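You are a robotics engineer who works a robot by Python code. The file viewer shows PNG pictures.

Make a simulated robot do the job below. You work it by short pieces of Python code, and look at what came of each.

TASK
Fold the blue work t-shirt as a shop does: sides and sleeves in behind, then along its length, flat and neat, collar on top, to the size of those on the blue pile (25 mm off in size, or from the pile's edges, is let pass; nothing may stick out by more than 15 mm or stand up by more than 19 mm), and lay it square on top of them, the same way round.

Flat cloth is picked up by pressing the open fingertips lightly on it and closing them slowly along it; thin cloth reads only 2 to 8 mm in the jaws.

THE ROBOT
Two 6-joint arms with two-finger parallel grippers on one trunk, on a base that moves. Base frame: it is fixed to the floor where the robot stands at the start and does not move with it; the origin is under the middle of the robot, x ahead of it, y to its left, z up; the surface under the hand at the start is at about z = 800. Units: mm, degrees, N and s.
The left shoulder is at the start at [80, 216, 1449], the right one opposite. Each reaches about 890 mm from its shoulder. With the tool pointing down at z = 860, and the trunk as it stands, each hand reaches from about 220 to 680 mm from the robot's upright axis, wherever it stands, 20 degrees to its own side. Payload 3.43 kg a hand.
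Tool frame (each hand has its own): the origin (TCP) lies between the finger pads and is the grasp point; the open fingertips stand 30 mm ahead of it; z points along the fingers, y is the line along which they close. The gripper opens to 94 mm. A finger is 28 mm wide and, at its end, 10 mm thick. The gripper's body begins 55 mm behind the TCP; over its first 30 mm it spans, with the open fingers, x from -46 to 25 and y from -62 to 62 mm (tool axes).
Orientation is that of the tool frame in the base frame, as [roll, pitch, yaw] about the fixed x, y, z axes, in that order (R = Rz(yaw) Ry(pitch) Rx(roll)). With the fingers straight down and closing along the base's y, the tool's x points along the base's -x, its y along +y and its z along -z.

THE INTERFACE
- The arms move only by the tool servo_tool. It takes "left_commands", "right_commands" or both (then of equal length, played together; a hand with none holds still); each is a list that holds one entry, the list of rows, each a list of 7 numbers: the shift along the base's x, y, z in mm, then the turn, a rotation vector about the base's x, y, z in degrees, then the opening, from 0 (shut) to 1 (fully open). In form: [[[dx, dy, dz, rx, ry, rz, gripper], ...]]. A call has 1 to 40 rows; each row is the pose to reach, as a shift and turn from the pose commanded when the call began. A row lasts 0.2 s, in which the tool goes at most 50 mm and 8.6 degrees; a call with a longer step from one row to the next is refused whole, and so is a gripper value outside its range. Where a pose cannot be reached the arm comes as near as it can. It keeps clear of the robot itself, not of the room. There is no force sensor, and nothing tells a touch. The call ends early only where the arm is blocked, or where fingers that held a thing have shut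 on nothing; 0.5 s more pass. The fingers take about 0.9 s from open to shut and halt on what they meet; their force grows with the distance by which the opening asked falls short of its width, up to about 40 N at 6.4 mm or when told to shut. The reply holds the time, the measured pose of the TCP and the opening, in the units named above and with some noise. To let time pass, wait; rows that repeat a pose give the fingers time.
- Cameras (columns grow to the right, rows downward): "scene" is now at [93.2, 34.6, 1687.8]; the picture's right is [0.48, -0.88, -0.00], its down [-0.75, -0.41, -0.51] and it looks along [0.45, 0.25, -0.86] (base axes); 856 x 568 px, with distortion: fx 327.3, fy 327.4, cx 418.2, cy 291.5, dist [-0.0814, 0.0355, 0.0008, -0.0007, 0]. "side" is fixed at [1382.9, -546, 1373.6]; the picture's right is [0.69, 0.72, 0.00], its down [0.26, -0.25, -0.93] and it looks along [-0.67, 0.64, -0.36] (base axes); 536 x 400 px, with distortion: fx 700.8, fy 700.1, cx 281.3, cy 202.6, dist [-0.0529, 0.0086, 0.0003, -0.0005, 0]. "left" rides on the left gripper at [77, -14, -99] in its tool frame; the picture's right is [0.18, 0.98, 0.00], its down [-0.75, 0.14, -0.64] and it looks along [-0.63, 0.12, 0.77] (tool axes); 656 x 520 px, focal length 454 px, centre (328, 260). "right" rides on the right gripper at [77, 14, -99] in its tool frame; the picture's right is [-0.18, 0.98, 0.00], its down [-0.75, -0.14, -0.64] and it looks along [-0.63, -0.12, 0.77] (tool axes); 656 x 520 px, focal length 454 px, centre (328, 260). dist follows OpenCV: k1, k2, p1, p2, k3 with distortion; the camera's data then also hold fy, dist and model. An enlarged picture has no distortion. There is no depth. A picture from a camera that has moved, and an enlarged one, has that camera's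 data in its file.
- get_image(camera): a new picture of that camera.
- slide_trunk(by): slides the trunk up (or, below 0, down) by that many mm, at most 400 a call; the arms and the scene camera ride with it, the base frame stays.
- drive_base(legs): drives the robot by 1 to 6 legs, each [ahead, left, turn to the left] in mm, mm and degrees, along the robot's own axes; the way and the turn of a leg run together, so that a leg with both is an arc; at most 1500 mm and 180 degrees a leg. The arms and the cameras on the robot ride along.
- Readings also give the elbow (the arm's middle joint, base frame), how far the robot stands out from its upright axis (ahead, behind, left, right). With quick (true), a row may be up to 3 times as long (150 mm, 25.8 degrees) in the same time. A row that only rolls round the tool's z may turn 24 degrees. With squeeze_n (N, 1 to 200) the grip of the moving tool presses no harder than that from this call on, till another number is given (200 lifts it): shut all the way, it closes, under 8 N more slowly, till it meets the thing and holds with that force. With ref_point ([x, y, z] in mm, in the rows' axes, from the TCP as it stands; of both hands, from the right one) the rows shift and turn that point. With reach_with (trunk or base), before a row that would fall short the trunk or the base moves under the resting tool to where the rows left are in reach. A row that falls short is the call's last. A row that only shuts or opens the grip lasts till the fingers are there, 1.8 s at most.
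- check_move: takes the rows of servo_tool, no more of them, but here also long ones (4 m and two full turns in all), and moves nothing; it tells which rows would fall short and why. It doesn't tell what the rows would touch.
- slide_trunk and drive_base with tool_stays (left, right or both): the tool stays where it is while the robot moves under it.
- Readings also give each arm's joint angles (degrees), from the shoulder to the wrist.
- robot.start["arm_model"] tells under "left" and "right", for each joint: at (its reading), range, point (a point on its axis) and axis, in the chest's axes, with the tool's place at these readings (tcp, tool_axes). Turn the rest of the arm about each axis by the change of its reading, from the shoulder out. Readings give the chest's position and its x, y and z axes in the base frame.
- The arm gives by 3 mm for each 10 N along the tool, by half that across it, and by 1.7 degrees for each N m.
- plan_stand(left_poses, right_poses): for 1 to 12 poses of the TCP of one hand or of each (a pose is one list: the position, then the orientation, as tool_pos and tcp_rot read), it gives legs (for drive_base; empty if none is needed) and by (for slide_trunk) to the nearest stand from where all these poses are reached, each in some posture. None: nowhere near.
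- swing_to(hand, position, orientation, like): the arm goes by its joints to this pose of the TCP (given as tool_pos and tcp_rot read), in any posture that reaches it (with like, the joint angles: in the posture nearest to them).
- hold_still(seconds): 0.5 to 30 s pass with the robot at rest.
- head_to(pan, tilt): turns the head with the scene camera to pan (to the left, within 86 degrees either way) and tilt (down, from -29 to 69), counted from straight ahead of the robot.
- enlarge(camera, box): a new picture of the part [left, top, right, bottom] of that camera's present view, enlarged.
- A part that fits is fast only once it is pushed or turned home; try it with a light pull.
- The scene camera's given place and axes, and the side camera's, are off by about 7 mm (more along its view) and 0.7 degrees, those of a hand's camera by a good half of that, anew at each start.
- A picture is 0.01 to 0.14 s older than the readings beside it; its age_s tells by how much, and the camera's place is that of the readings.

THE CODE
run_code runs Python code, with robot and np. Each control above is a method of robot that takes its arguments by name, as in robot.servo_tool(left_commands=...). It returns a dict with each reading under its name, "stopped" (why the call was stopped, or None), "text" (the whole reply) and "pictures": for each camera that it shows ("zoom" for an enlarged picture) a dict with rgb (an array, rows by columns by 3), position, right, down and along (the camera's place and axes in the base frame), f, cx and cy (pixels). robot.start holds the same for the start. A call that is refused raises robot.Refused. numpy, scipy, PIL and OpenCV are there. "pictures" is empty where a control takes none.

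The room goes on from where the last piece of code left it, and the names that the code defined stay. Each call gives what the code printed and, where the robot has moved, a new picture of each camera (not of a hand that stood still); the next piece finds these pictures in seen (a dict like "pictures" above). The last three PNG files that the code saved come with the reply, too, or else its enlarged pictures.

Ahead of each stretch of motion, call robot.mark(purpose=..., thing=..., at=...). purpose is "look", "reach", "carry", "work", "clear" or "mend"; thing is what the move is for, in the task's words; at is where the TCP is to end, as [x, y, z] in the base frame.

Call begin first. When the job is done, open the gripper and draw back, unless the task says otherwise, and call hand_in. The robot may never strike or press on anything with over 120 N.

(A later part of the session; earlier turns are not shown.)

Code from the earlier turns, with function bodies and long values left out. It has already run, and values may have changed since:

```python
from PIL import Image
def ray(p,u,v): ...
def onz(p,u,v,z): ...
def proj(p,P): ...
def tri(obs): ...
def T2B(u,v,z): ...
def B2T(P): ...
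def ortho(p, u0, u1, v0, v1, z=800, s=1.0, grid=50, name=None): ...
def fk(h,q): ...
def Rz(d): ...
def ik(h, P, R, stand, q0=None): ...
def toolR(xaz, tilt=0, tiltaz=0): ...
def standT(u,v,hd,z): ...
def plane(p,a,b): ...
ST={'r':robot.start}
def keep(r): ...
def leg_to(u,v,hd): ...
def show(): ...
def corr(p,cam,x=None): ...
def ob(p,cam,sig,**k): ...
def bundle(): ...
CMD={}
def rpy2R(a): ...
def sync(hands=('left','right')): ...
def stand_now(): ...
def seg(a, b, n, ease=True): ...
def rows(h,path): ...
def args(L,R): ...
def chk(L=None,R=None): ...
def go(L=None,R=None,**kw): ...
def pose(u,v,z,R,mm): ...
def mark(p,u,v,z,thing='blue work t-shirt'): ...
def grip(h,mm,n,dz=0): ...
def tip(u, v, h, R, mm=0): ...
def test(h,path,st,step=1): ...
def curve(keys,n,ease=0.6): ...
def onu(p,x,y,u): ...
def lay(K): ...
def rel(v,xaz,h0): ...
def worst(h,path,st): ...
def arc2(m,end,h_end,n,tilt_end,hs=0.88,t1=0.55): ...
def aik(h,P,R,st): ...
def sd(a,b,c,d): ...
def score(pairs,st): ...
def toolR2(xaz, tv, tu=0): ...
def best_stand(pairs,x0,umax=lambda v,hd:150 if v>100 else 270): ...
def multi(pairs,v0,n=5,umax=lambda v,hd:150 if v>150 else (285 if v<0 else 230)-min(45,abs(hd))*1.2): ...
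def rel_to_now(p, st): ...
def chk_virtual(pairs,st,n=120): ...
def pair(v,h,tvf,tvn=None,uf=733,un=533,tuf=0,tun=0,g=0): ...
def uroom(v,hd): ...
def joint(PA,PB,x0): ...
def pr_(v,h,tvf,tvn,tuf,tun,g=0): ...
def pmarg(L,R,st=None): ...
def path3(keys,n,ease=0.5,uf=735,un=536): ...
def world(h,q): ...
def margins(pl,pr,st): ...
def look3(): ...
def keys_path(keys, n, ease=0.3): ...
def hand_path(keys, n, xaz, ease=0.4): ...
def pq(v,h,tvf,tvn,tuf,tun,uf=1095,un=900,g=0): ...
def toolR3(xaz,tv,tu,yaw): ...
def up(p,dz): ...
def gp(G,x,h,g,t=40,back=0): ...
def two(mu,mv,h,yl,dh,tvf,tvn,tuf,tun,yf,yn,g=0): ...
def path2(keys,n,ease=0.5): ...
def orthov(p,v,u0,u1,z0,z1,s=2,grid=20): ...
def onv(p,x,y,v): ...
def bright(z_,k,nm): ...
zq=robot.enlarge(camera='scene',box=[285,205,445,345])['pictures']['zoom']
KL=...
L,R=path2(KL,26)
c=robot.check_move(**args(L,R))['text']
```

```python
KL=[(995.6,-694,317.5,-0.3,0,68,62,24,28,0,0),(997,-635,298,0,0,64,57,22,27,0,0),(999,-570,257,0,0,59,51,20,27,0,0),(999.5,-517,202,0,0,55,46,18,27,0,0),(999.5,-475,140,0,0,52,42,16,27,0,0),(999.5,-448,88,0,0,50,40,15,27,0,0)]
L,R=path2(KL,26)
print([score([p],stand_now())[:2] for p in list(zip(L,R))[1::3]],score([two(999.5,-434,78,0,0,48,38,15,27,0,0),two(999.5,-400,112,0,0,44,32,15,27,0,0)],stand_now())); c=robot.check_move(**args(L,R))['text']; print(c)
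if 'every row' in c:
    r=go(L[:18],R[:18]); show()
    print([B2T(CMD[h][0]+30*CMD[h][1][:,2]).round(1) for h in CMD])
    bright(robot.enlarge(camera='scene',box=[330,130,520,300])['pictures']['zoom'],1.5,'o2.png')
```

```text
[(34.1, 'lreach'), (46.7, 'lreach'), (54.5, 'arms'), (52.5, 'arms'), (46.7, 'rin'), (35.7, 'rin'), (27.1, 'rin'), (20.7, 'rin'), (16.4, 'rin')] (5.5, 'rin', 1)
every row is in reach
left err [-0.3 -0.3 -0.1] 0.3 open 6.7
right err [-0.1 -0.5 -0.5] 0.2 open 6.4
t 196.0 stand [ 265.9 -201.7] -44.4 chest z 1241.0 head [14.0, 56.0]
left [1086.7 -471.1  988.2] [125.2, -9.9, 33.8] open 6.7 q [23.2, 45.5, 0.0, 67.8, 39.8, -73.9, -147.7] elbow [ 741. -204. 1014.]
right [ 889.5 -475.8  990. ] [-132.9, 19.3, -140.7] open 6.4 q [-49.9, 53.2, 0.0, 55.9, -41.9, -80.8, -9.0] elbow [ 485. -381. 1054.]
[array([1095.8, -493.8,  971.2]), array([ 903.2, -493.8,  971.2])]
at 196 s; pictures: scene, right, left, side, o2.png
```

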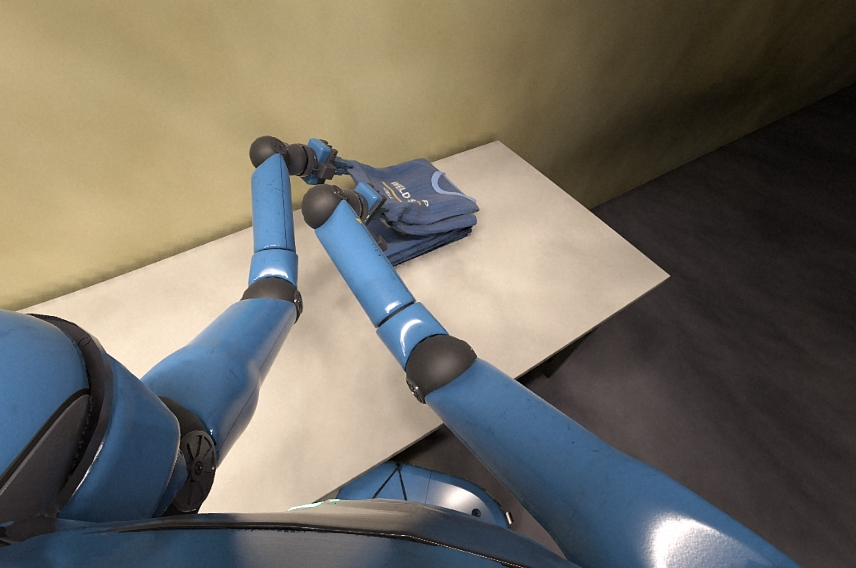

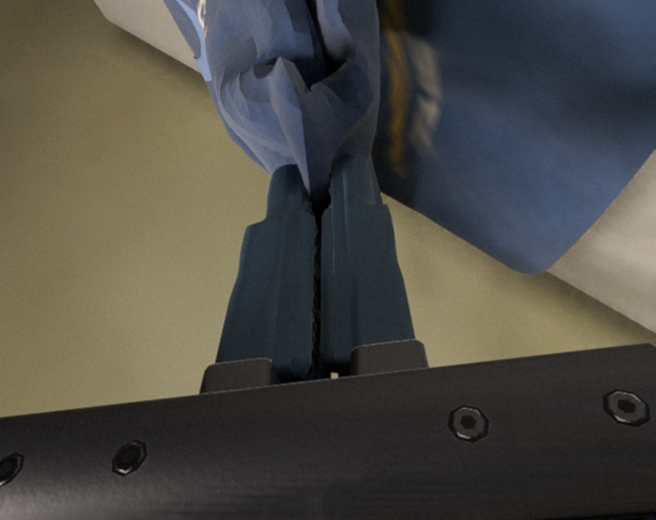

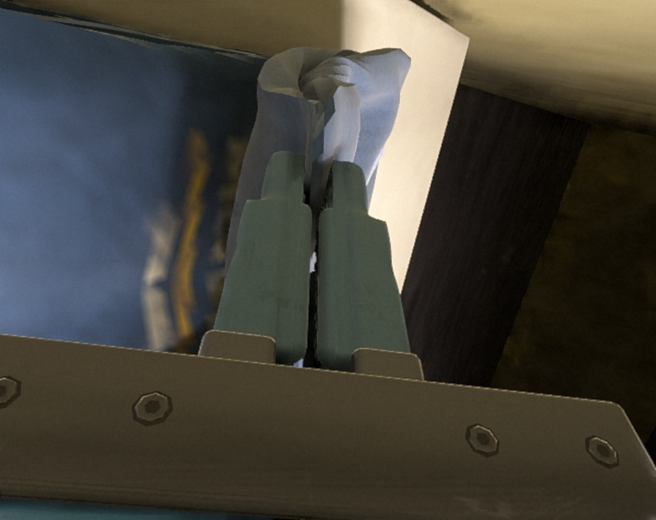

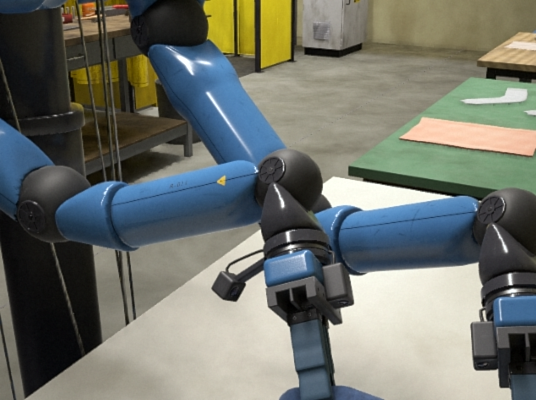

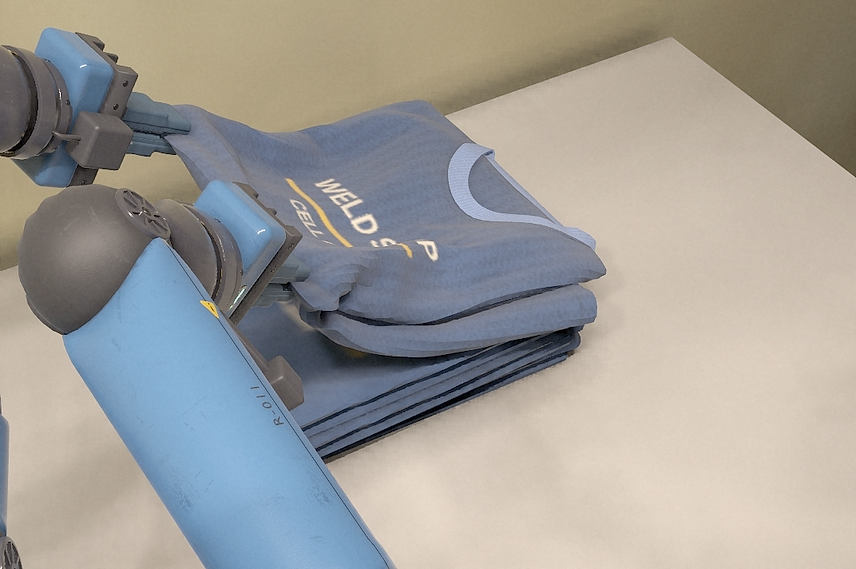

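```python
r=go(L[18:],R[18:]); show()
zz=robot.enlarge(camera='scene',box=[330,140,500,290])['pictures']['zoom']
bright(zz,1.5,'o2.png')
ortho(corr(zz,'scene'),800,1200,-830,-370,885,2,20,'o1.png');
```

```text
left err [-0.6  0.2  0.6] 0.2 open 6.4
right err [ 0.4 -0.3 -0.4] 0.3 open 6.4
t 200.4 stand [ 265.9 -201.7] -44.4 chest z 1241.0 head [14.0, 56.0]
left [1087.4 -425.6  908.2] [129.0, -9.7, 31.4] open 6.4 q [27.1, 41.5, 0.0, 62.5, 41.5, -72.5, -157.5] elbow [ 731. -181.  994.]
right [ 890.  -431.1  909.1] [-136.6, 20.6, -141.8] open 6.4 q [-53.1, 52.4, 0.0, 44.2, -41.7, -73.6, 2.9] elbow [ 481. -363. 1049.]
at 201 s; pictures: scene, right, left, side, o2.png, o1.png
```

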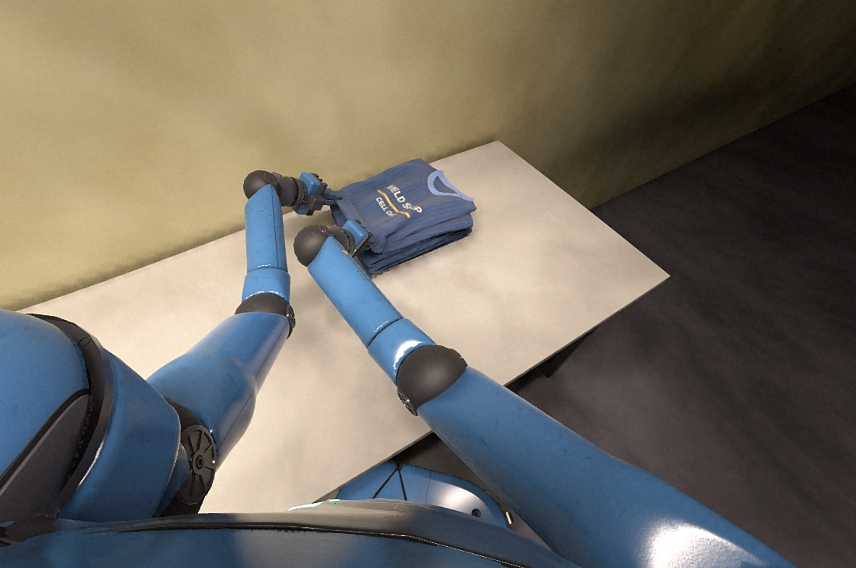

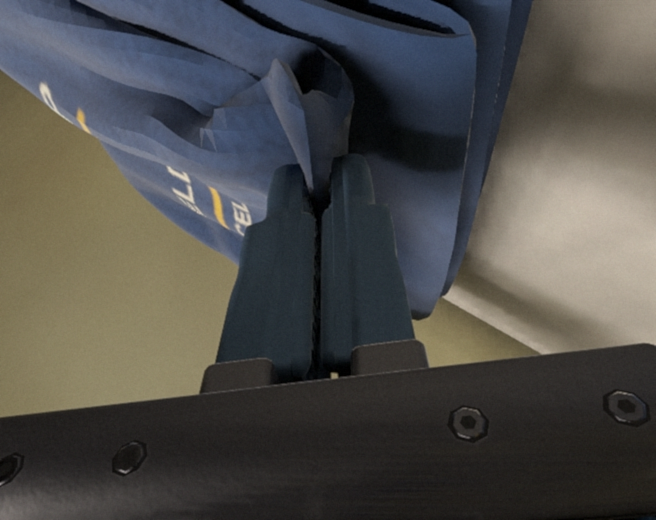

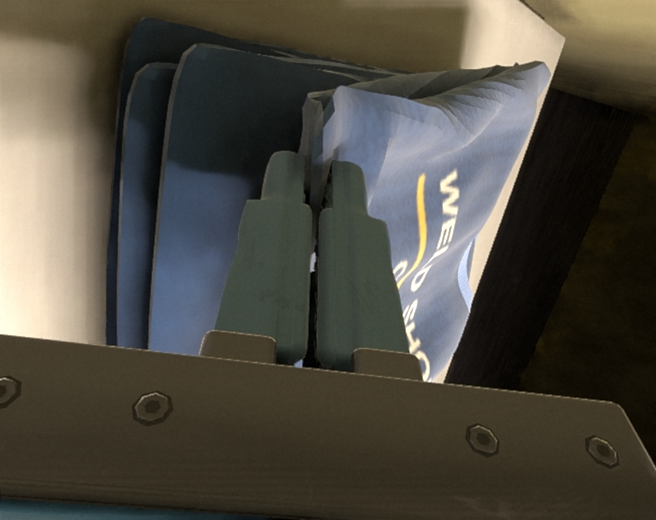

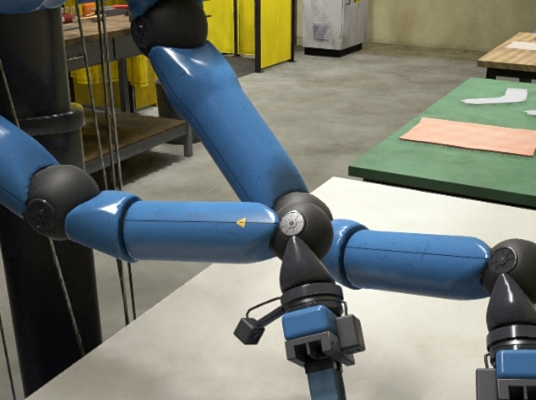

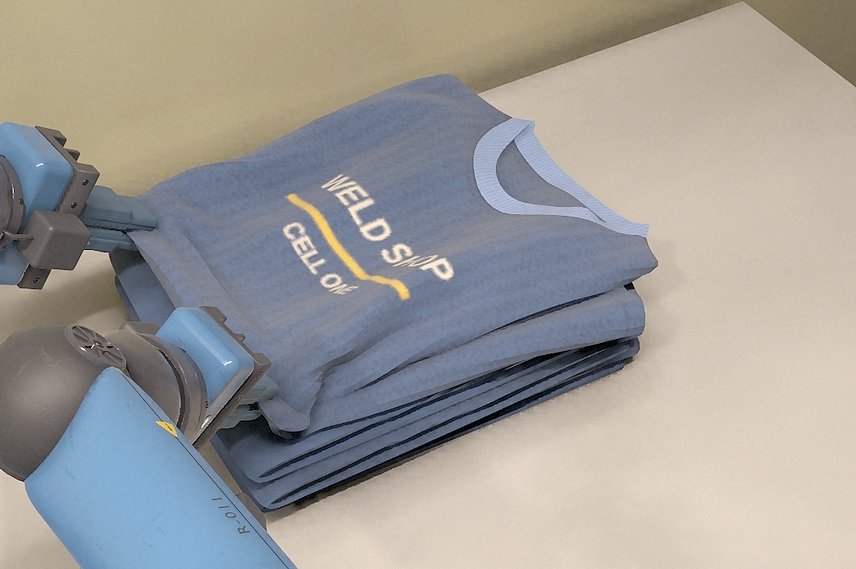

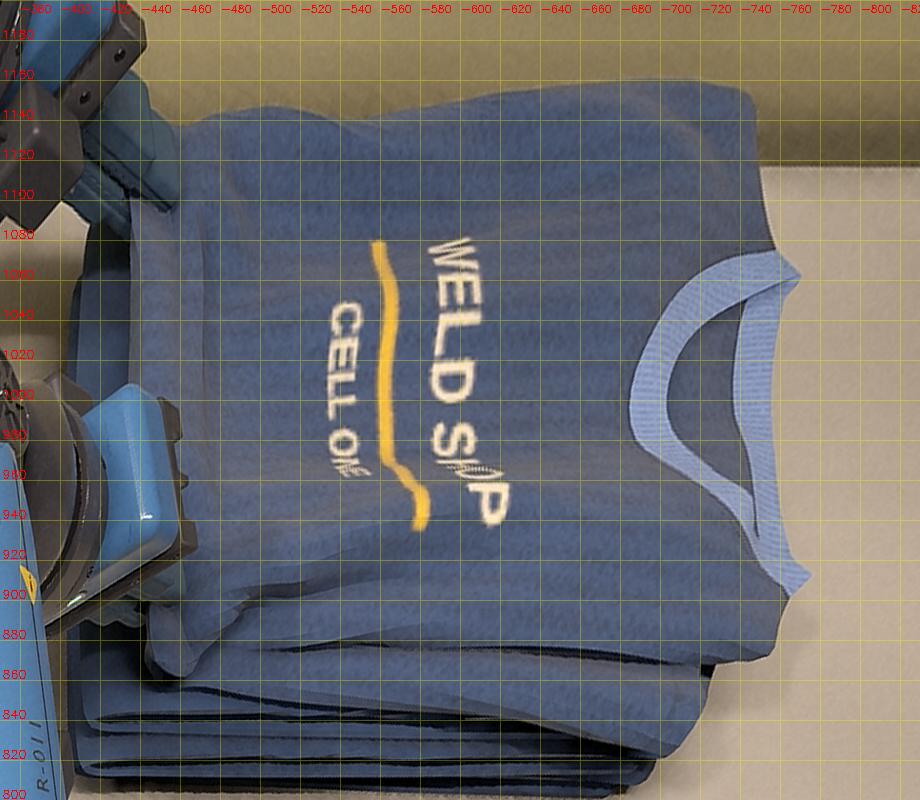

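```python
SA=dict(seen); pl=corr(SA['left'],'left'); pr=corr(SA['right'],'right'); pz=corr(zz,'scene')
for n,o in dict(stripeN=[(pz,406,297),(pr,78,111)],P=[(pz,447,272),(pr,43,88)],stripeF=[(pz,290,196),(pl,422,174)],W=[(pz,332,180),(pl,452,173)],farsh=[(pz,452,75),(pl,543,63)],stripeF2=[(pz,290,196),(pr,220,226)],nearcorner=[(pz,292,432),(pr,277,58)]).items():
    P,e=tri(o); print(n,B2T(P).round(),e)
bright(robot.enlarge(camera='right',box=[0,0,380,260])['pictures']['zoom'],1.7,'o1.png')
bright(robot.enlarge(camera='left',box=[280,20,580,260])['pictures']['zoom'],1.5,'o2.png')
bright(robot.enlarge(camera='scene',box=[375,185,485,275])['pictures']['zoom'],1.6,'o3.png')
```

```text
stripeN [ 914. -569.  906.] [1.3, 1.3]
P [ 923. -607.  904.] [2.1, 2.1]
stripeF [1086. -562.  878.] [0.1, 0.1]
W [1084. -598.  881.] [0.4, 0.4]
farsh [1159. -752.  875.] [1.9, 1.9]
stripeF2 [1055. -561.  895.] [11.5, 11.5]
nearcorner [ 858. -454.  886.] [3.7, 3.7]
at 204 s; pictures: o1.png, o2.png, o3.png
```

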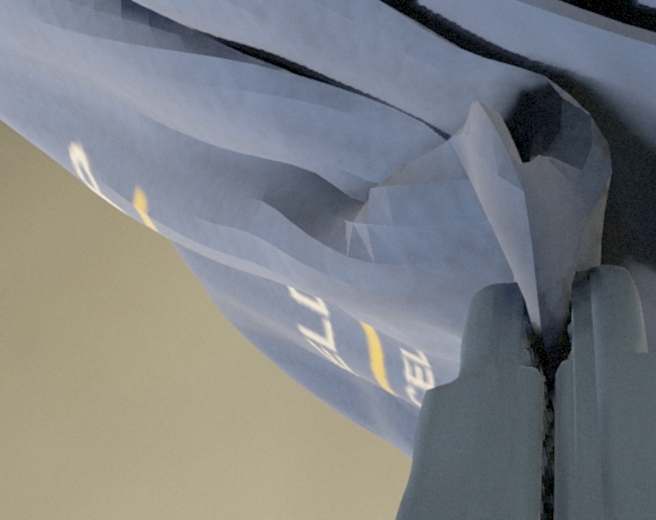

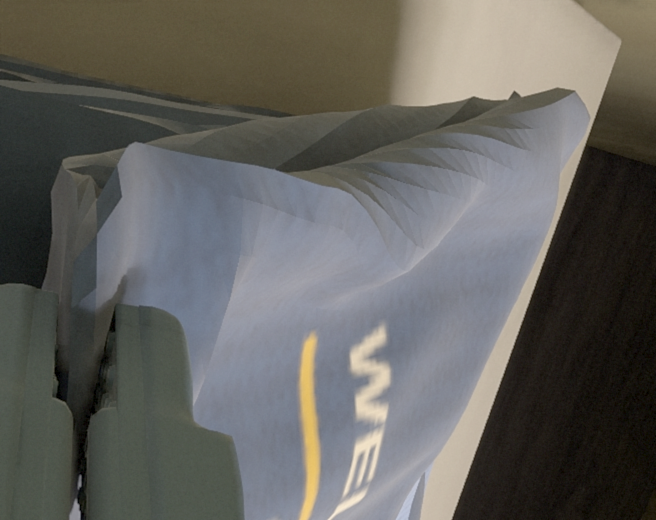

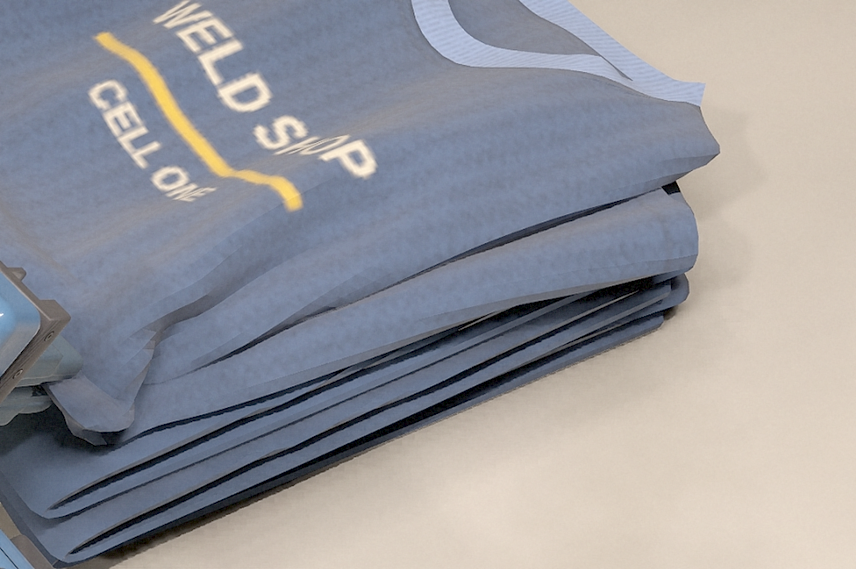

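```python
mark('mend',728,-60,900)
KB=[(999.5,-448,88,0,0,50,40,15,27,0,0),(999.5,-480,150,0,0,52,42,16,27,0,0),(999,-545,235,0,0,57,49,19,27,0,0),(990,-640,312,0,0,63,56,22,27,0,0)]
L,R=path2(KB,12)
c=robot.check_move(**args(L,R))['text']; print(c,pmarg(L,R))
st=standT(120,600,-46,1368)
KD=[(845,160,439,0,0,63,56,22,27,0,0),(720,270,415,0,0,60,52,22,27,0,0),(640,295,375,0,0,56,46,20,27,0,0),(632,215,280,0,0,52,44,14,20,0,0),(632,100,170,0,0,48,40,8,14,0,0),(632,0,80,0,0,44,30,5,8,0,0),(632,-20,60,0,0,44,25,5,5,0,0)]
print([score([two(*k)],st)[:2] for k in KD])
```

```text
every row is in reach (18.5, 'rin', 0)
[(56.2, 'rreach'), (28.3, 'rin'), (16.5, 'rin'), (57.7, 'rq6'), (74.6, 'lreach'), (-43.5, 'lreach'), (-67.0, 'lreach')]
at 204 s; pictures: scene, side
```

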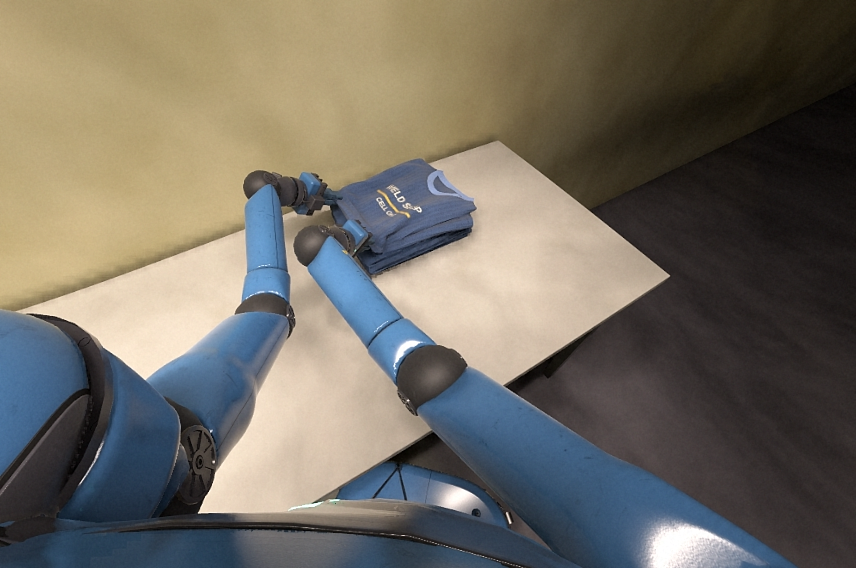

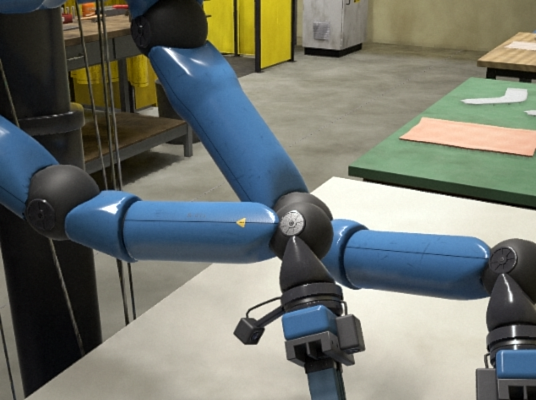

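```python
r=go(L,R)
r=keep(robot.slide_trunk(by=128))
x,y,hd=ST['r']['robot x, y, heading']
l1=leg_to(125,130,-46)
p1=T2B(125,130,0); p2=T2B(120,600,0); l2=Rz(-(20-46))@(p2-p1)
r=keep(robot.drive_base(legs=[l1,[float(l2[0]),float(l2[1]),0.]])); sync(); show()
print([B2T(CMD[h][0]+30*CMD[h][1][:,2]).round(1) for h in CMD])
bright(robot.enlarge(camera='side',box=[236,0,536,330])['pictures']['zoom'],1.5,'o1.png')
```

```text
left err [-0.8  0.2  0.4] 0.2 open 6.4
right err [ 0.9 -0.4 -0. ] 0.3 open 6.4
t 217.4 stand [118.3 599.6] -45.9 chest z 1369.7 head [14.0, 56.0]
left [ 915.4  159.6 1253.2] [115.3, -9.8, 38.1] open 6.4 q [10.8, 59.3, 0.0, 60.2, 33.1, -62.5, -132.5] elbow [ 602.  502. 1217.]
right [ 721.3  162.7 1255.2] [-121.0, 14.8, -139.0] open 6.4 q [-39.1, 58.9, 0.0, 64.4, -44.9, -80.8, -30.1] elbow [ 349.  353. 1215.]
[array([ 925.9,  134.5, 1240.6]), array([ 734.2,  140.1, 1240.3])]
at 218 s; pictures: scene, right, left, side, o1.png
```

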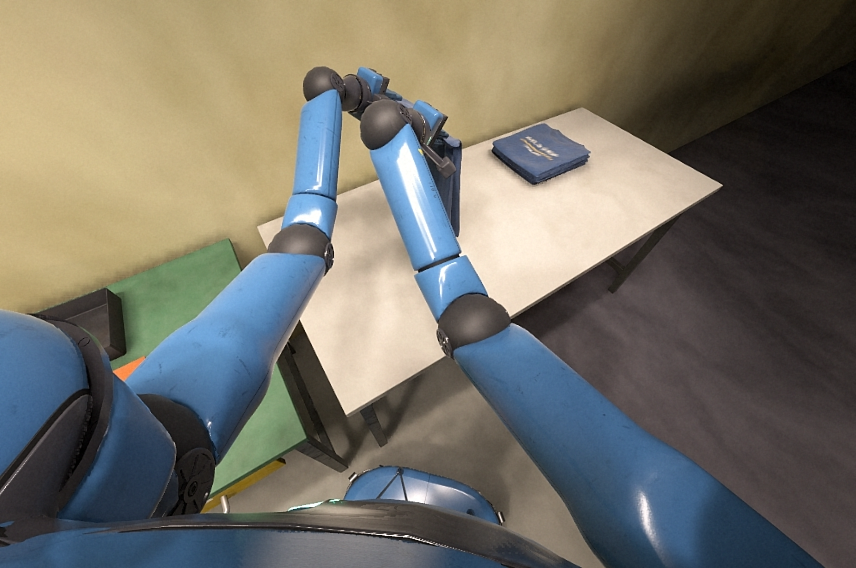

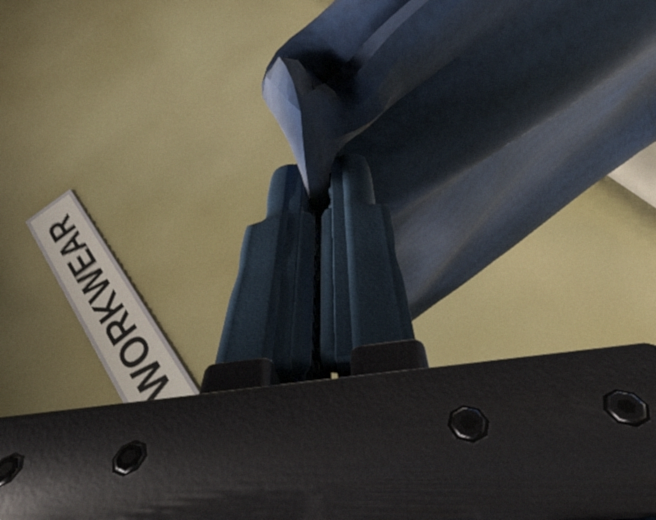

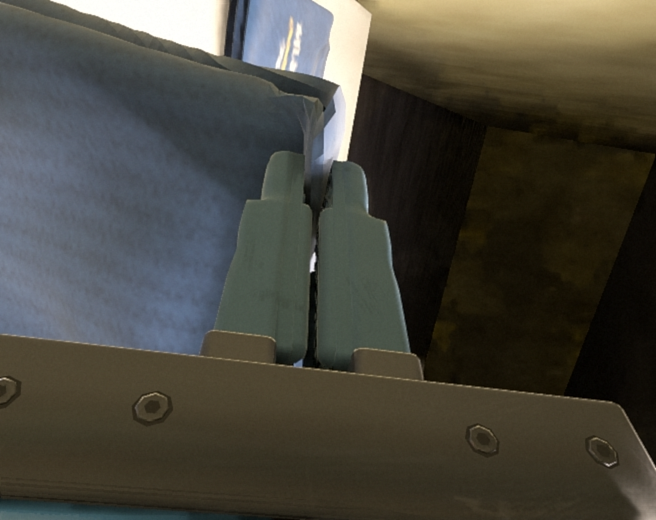

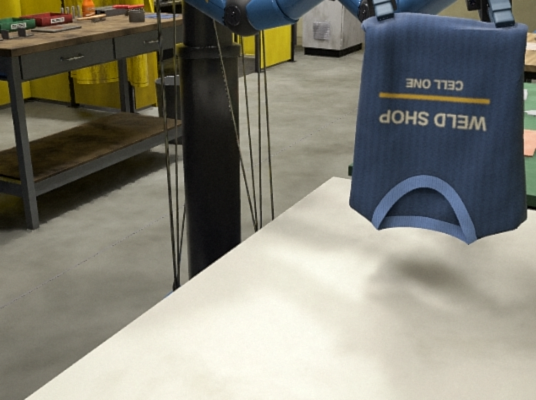

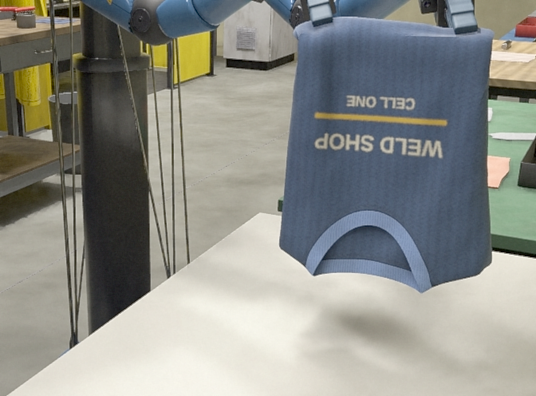

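```python
KD=[(830,137.3,439.5,-1.7,0,63,56,22,27,-1.5,-1.5),(730,262,412,0,0,60,52,22,27,0,0),(655,298,368,0,0,56,46,20,27,0,0),(648,268,338,0,0,55,45,19,26,0,0),(648,215,285,0,0,52,44,14,20,0,0),(648,148,205,0,0,49,41,9,15,0,0)]
L,R=path2(KD,28,0.3)
c=robot.check_move(**args(L,R))['text']; print(c,pmarg(L,R))
if 'every row' in c:
    r=go(L,R)
    r=keep(robot.drive_base(legs=[leg_to(120,520,-46)])); sync(); show()
    print([B2T(CMD[h][0]+30*CMD[h][1][:,2]).round(1) for h in CMD])
    bright(robot.enlarge(camera='side',box=[200,60,500,330])['pictures']['zoom'],1.4,'o1.png')
```

```text
every row is in reach (15.1, 'rin', 14)
left err [-0.5  1.1 -0.1] 0.3 open 6.4
right err [0.2 0.6 0. ] 0.2 open 6.4
t 227.4 stand [122.2 520.3] -46.0 chest z 1369.7 head [14.0, 56.0]
left [ 739.7   90.  1025.4] [130.5, -6.1, 26.7] open 6.4 q [1.5, 30.4, 0.0, 81.2, 26.9, -69.2, -131.3] elbow [ 487.  461. 1076.]
right [ 544.7   86.5 1028.1] [-138.0, 11.4, -150.0] open 6.4 q [-34.5, 24.2, 0.0, 95.1, -34.7, -91.4, -26.9] elbow [ 201.  276. 1055.]
[array([ 744.4,   67.6, 1006. ]), array([ 552.6,   67.5, 1006.2])]
at 227 s; pictures: scene, right, left, side, o1.png
```

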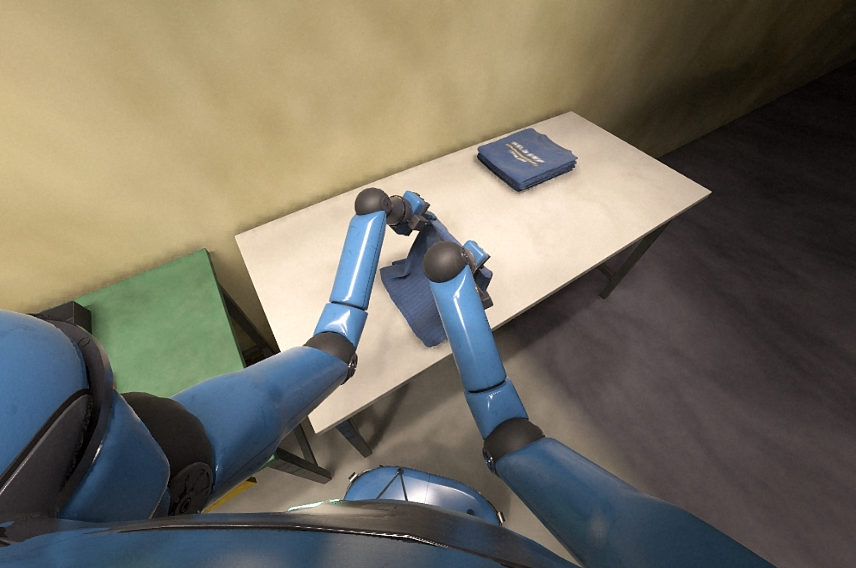

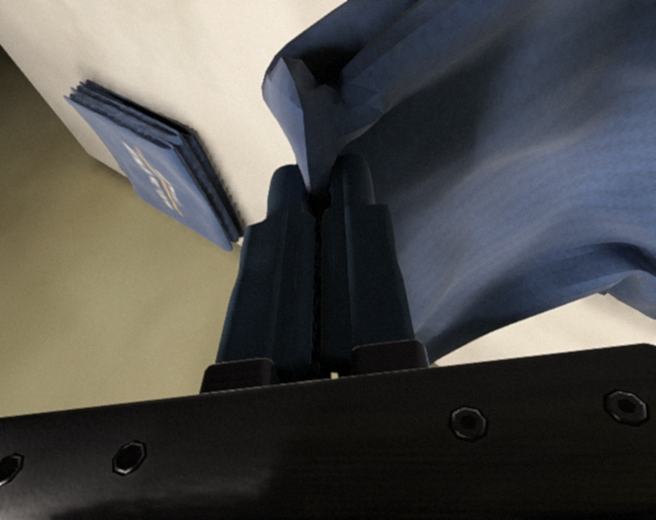

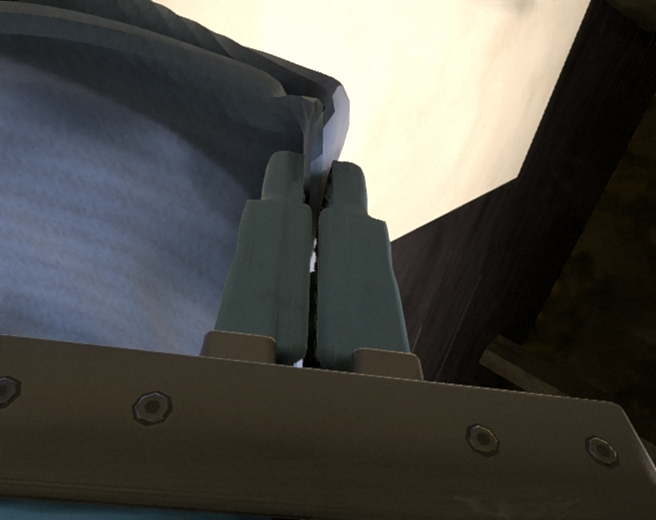

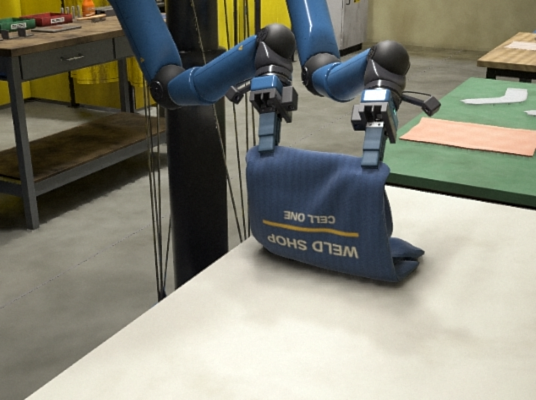

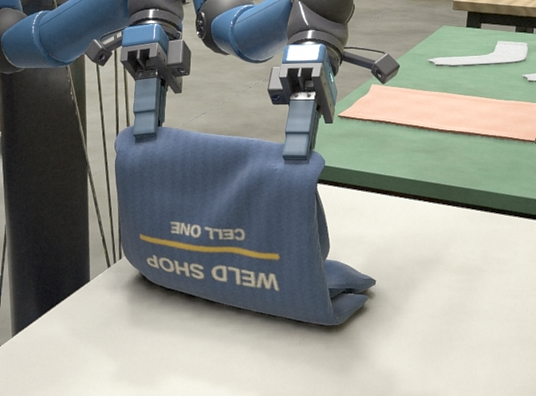

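```python
KD=[(648.5,67.5,205,0,0,49,41,9,15,0,0),(648,20,150,0,0,44,34,7,11,0,0),(648,-12,105,0,0,38,24,6,6,0,0)]
L,R=path2(KD,9,0.3)
c=robot.check_move(**args(L,R))['text']; print(c,pmarg(L,R))
if 'every row' in c:
    r=go(L,R)
    r=keep(robot.drive_base(legs=[leg_to(122,465,-46)]))
    r=keep(robot.slide_trunk(by=-55)); sync(); show()
    print([B2T(CMD[h][0]+30*CMD[h][1][:,2]).round(1) for h in CMD])
    bright(robot.enlarge(camera='side',box=[180,110,480,350])['pictures']['zoom'],1.4,'o1.png')
    bright(robot.enlarge(camera='scene',box=[340,200,540,370])['pictures']['zoom'],1.4,'o2.png')
```

```text
every row is in reach (4.9, 'lreach', 8)
left err [-0.6  0.   0.1] 0.3 open 6.4
right err [-0.3 -0.3  0. ] 0.1 open 6.2
t 233.8 stand [124.5 461.6] -46.3 chest z 1314.8 head [14.0, 56.0]
left [740.2 -50.2 875.4] [141.7, -5.0, 23.5] open 6.2 q [-5.2, 51.5, 0.0, 30.3, 23.5, -49.3, -137.2] elbow [ 525.  317. 1118.]
right [547.8 -56.5 879.3] [-155.8, 5.6, -157.6] open 6.2 q [-21.5, 34.3, 0.0, 67.5, -19.1, -85.8, -27.1] elbow [ 237.  160. 1037.]
[array([743.4, -68.6, 851.9]), array([551. , -68.6, 852.1])]
at 234 s; pictures: scene, right, left, side, o1.png, o2.png
```

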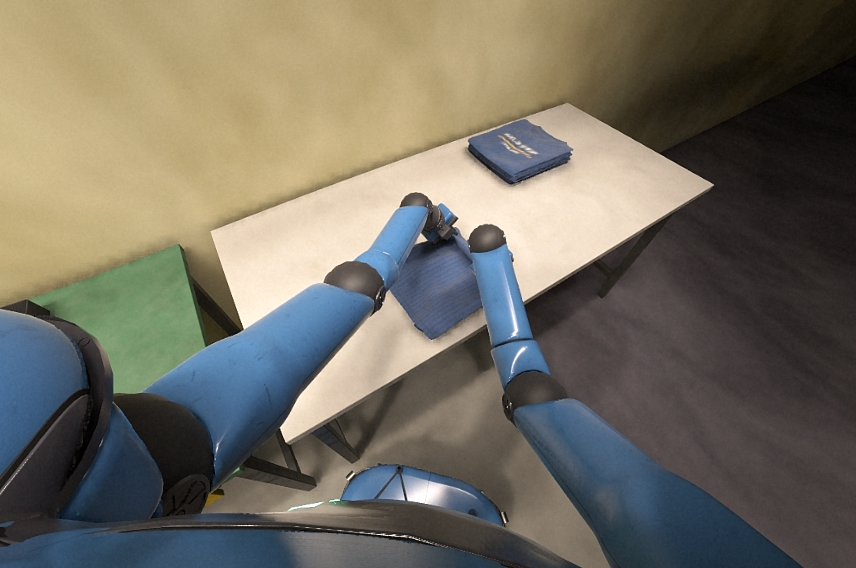

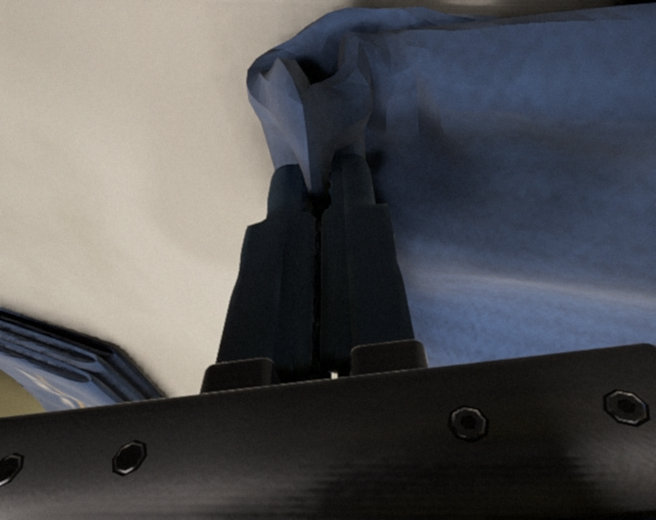

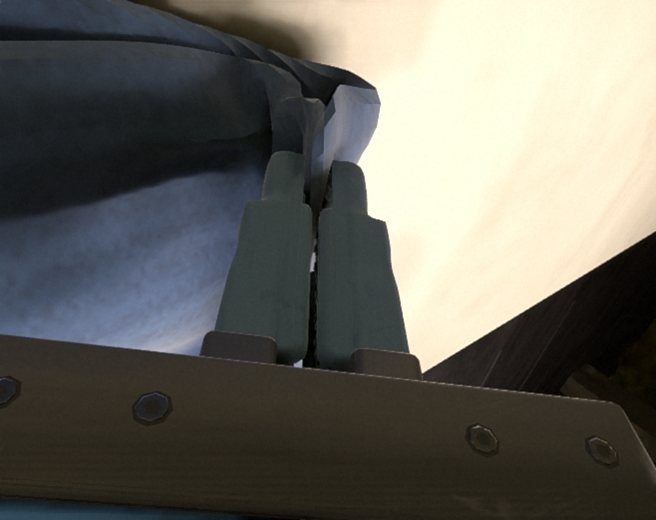

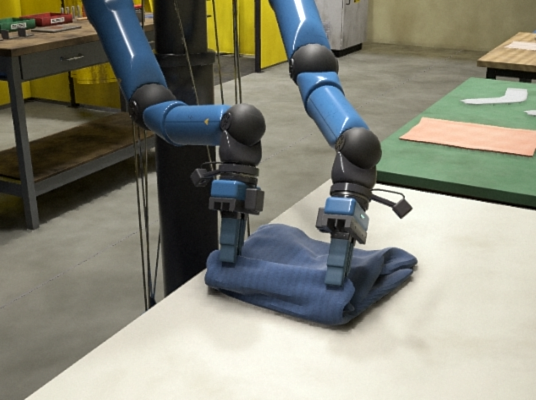

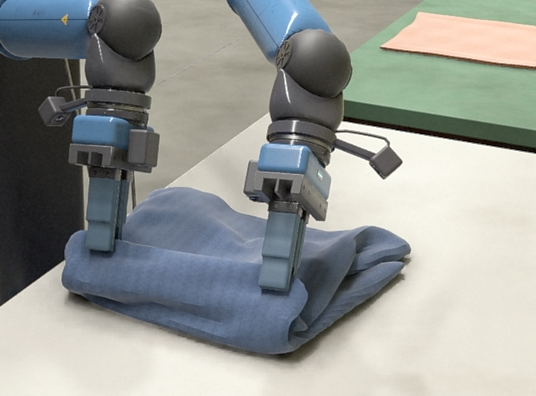

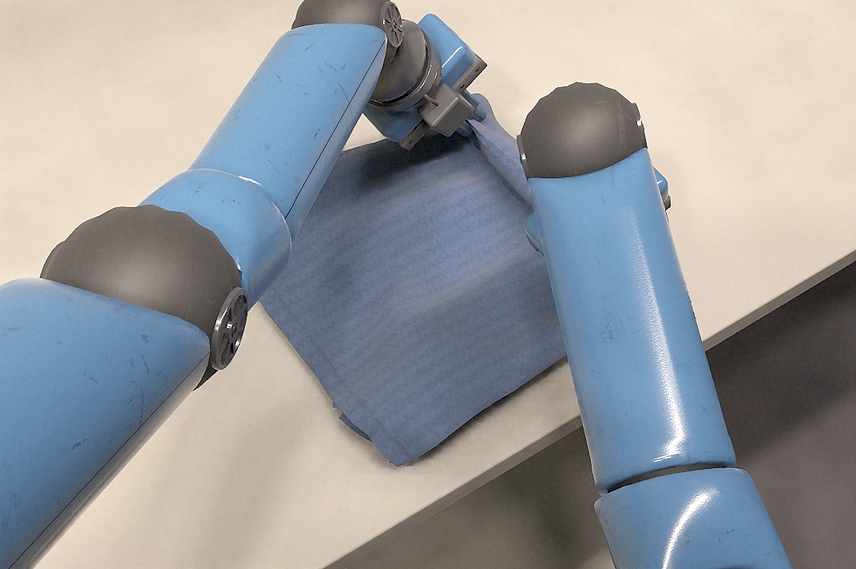

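```python
ks=[(647.3,-69,50,0,0,37,23,6,6,0,0,14),(647.3,-70,50,0,0,37,22,6,6,0,0,28),(647.3,-69,56,0,0,37,21,6,6,0,0,40),(647.3,-64,72,0,0,37,21,6,6,0,0,46),(647.3,-52,95,0,0,37,22,6,6,0,0,46),(647.3,-30,115,0,0,37,23,6,8,0,0,46)]
P=[two(*k) for k in ks]; L=[p[0] for p in P]; R=[p[1] for p in P]
e=two(645,225,95,0,0,42,32,4,10,0,0,46)
L+=seg(L[-1],e[0],12); R+=seg(R[-1],e[1],12)
c=robot.check_move(**args(L,R))['text']; print(c,pmarg(L,R))
```

```text
every row is in reach (-1.4, 'rin', 17)
at 234 s; pictures: scene, side
```

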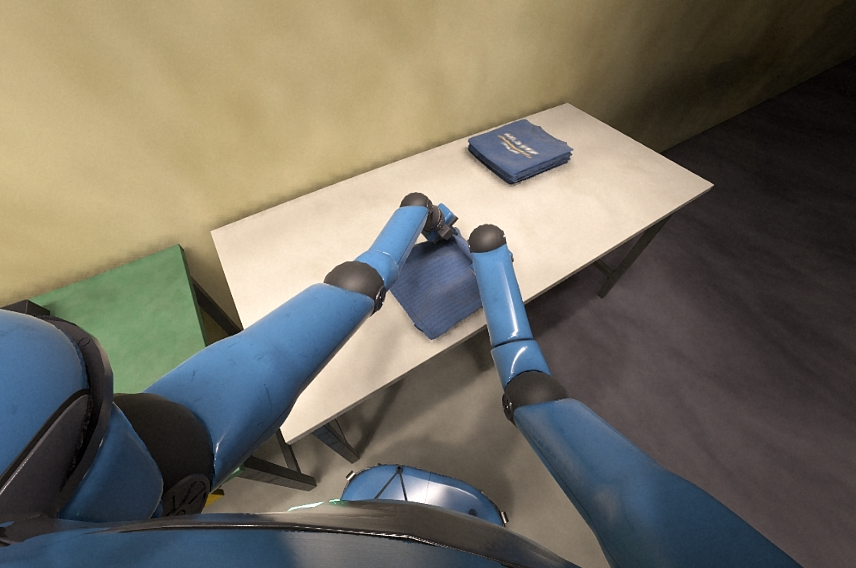

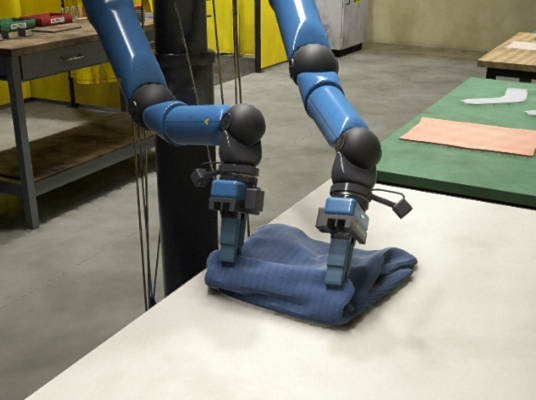

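```python
L=[p[0] for p in P]; R=[p[1] for p in P]; L=L[:2]+L[1:]; R=R[:2]+R[1:]
e=two(645,215,95,0,0,42,28,4,8,0,0,46)
L+=seg(L[-1],e[0],12); R+=seg(R[-1],e[1],12)
mark('mend',735,215,900)
r=go(L,R); show()
za=robot.enlarge(camera='side',box=[180,150,460,360])['pictures']['zoom']; zb=robot.enlarge(camera='scene',box=[350,210,550,370])['pictures']['zoom']
bright(za,1.4,'o1.png'); bright(zb,1.4,'o2.png'); ortho(corr(zb,'scene'),440,860,-160,300,822,2,20,'o3.png');
```

```text
left err [-0.2  0.  -0.9] 0.1 open 46.2
right err [-0.4  0.4 -0.8] 0.3 open 46.2
t 238.3 stand [124.5 461.6] -46.3 chest z 1314.8 head [14.0, 56.0]
left [739.  235.  917.3] [138.0, -3.0, 22.8] open 46.2 q [20.8, 14.5, 0.0, 99.7, 34.9, -89.1, -145.6] elbow [448. 502. 973.]
right [544.1 229.3 921.4] [-151.7, 6.8, -156.4] open 46.2 q [-54.0, 26.1, 0.0, 87.8, -30.2, -106.9, -4.8] elbow [ 214.  284. 1006.]
at 238 s; pictures: scene, right, left, side, o1.png, o2.png, o3.png
```

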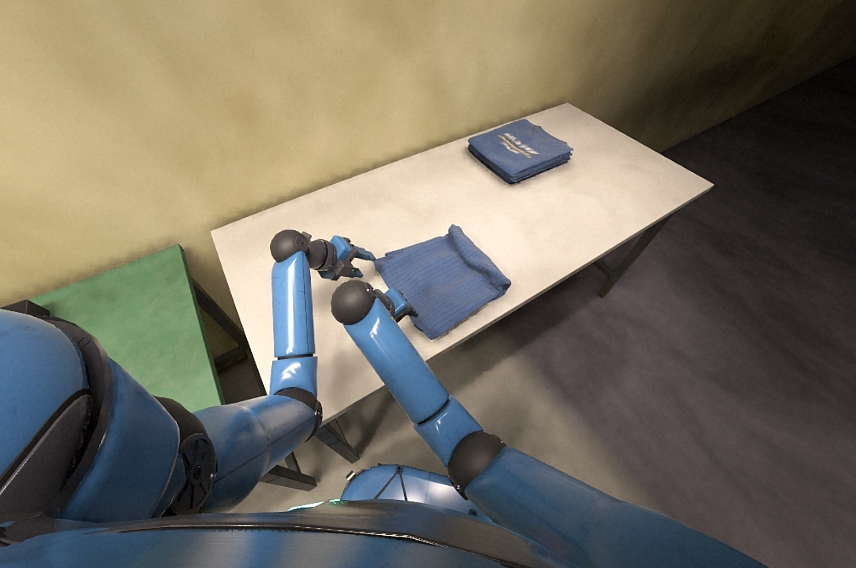

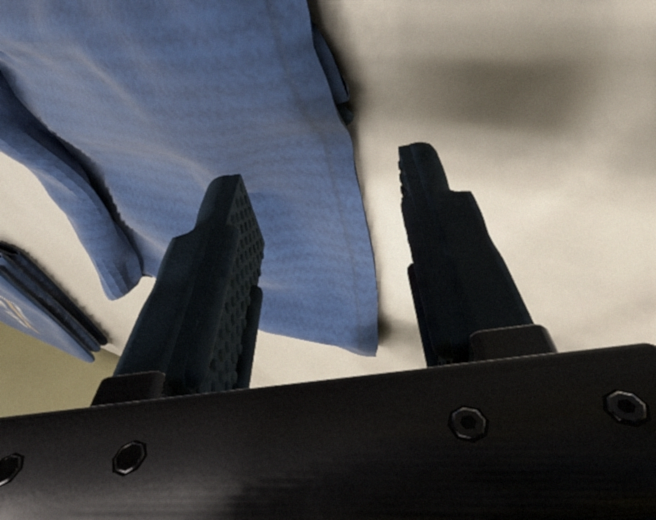

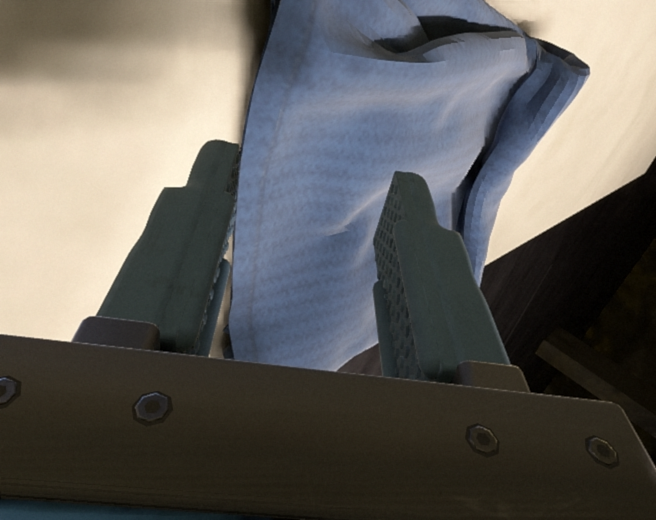

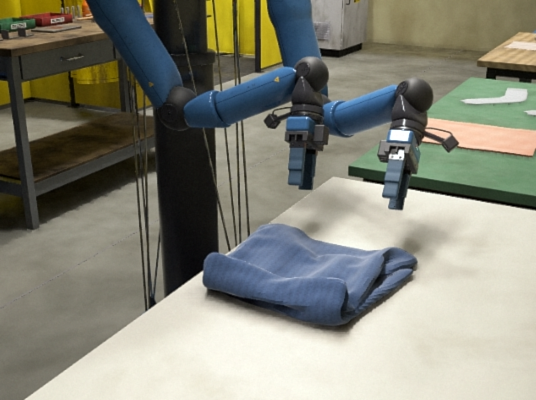

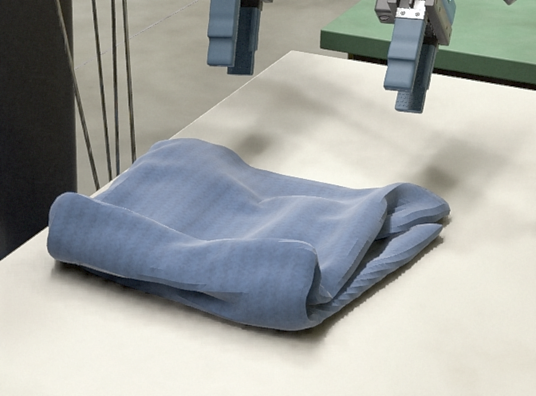

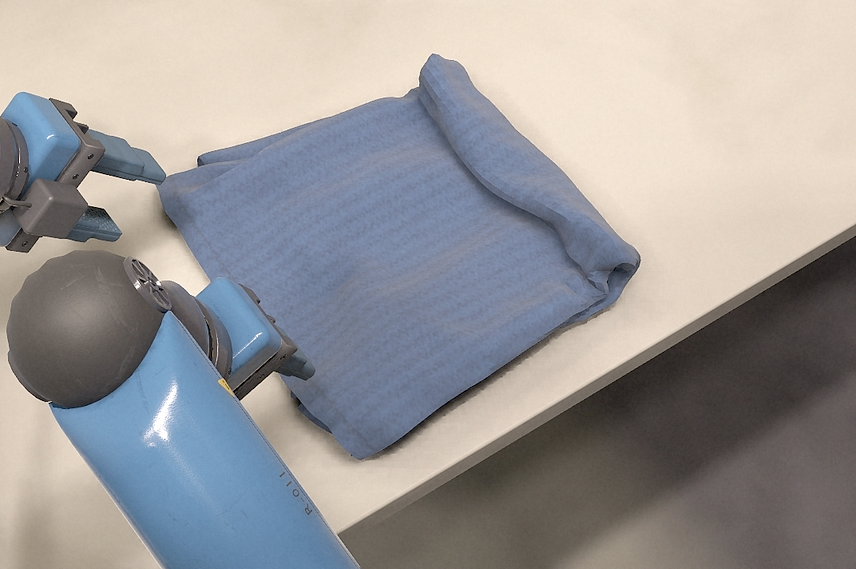

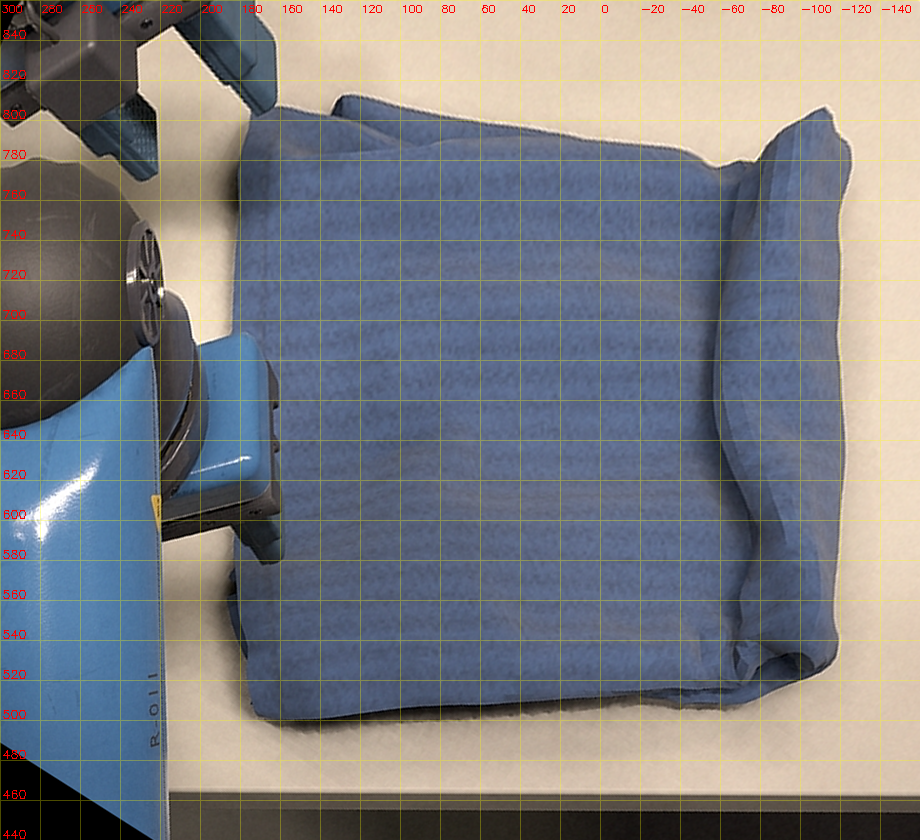

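```python
show()
pics={}
for c in ['scene','side','left','right']:
    r=robot.get_image(camera=c); pics[c]=r['pictures'][c]
sc=corr(pics['scene'],'scene')
ortho(sc,430,900,-250,300,z=815,s=2,grid=50,name='o1.png')
Image.fromarray(np.hstack([pics['left']['rgb'],pics['right']['rgb']])).save('hands.png')
Image.fromarray(pics['side']['rgb']).resize((1072,800),Image.LANCZOS).save('side.png')
```

```text
t 238.3 stand [124.5 461.6] -46.3 chest z 1314.8 head [14.0, 56.0]
left [739.  235.  917.3] [138.0, -3.0, 22.8] open 46.2 q [20.8, 14.5, 0.0, 99.7, 34.9, -89.1, -145.6] elbow [448. 502. 973.]
right [544.1 229.3 921.4] [-151.7, 6.8, -156.4] open 46.2 q [-54.0, 26.1, 0.0, 87.8, -30.2, -106.9, -4.8] elbow [ 214.  284. 1006.]
at 238 s; pictures: o1.png, hands.png, side.png
```

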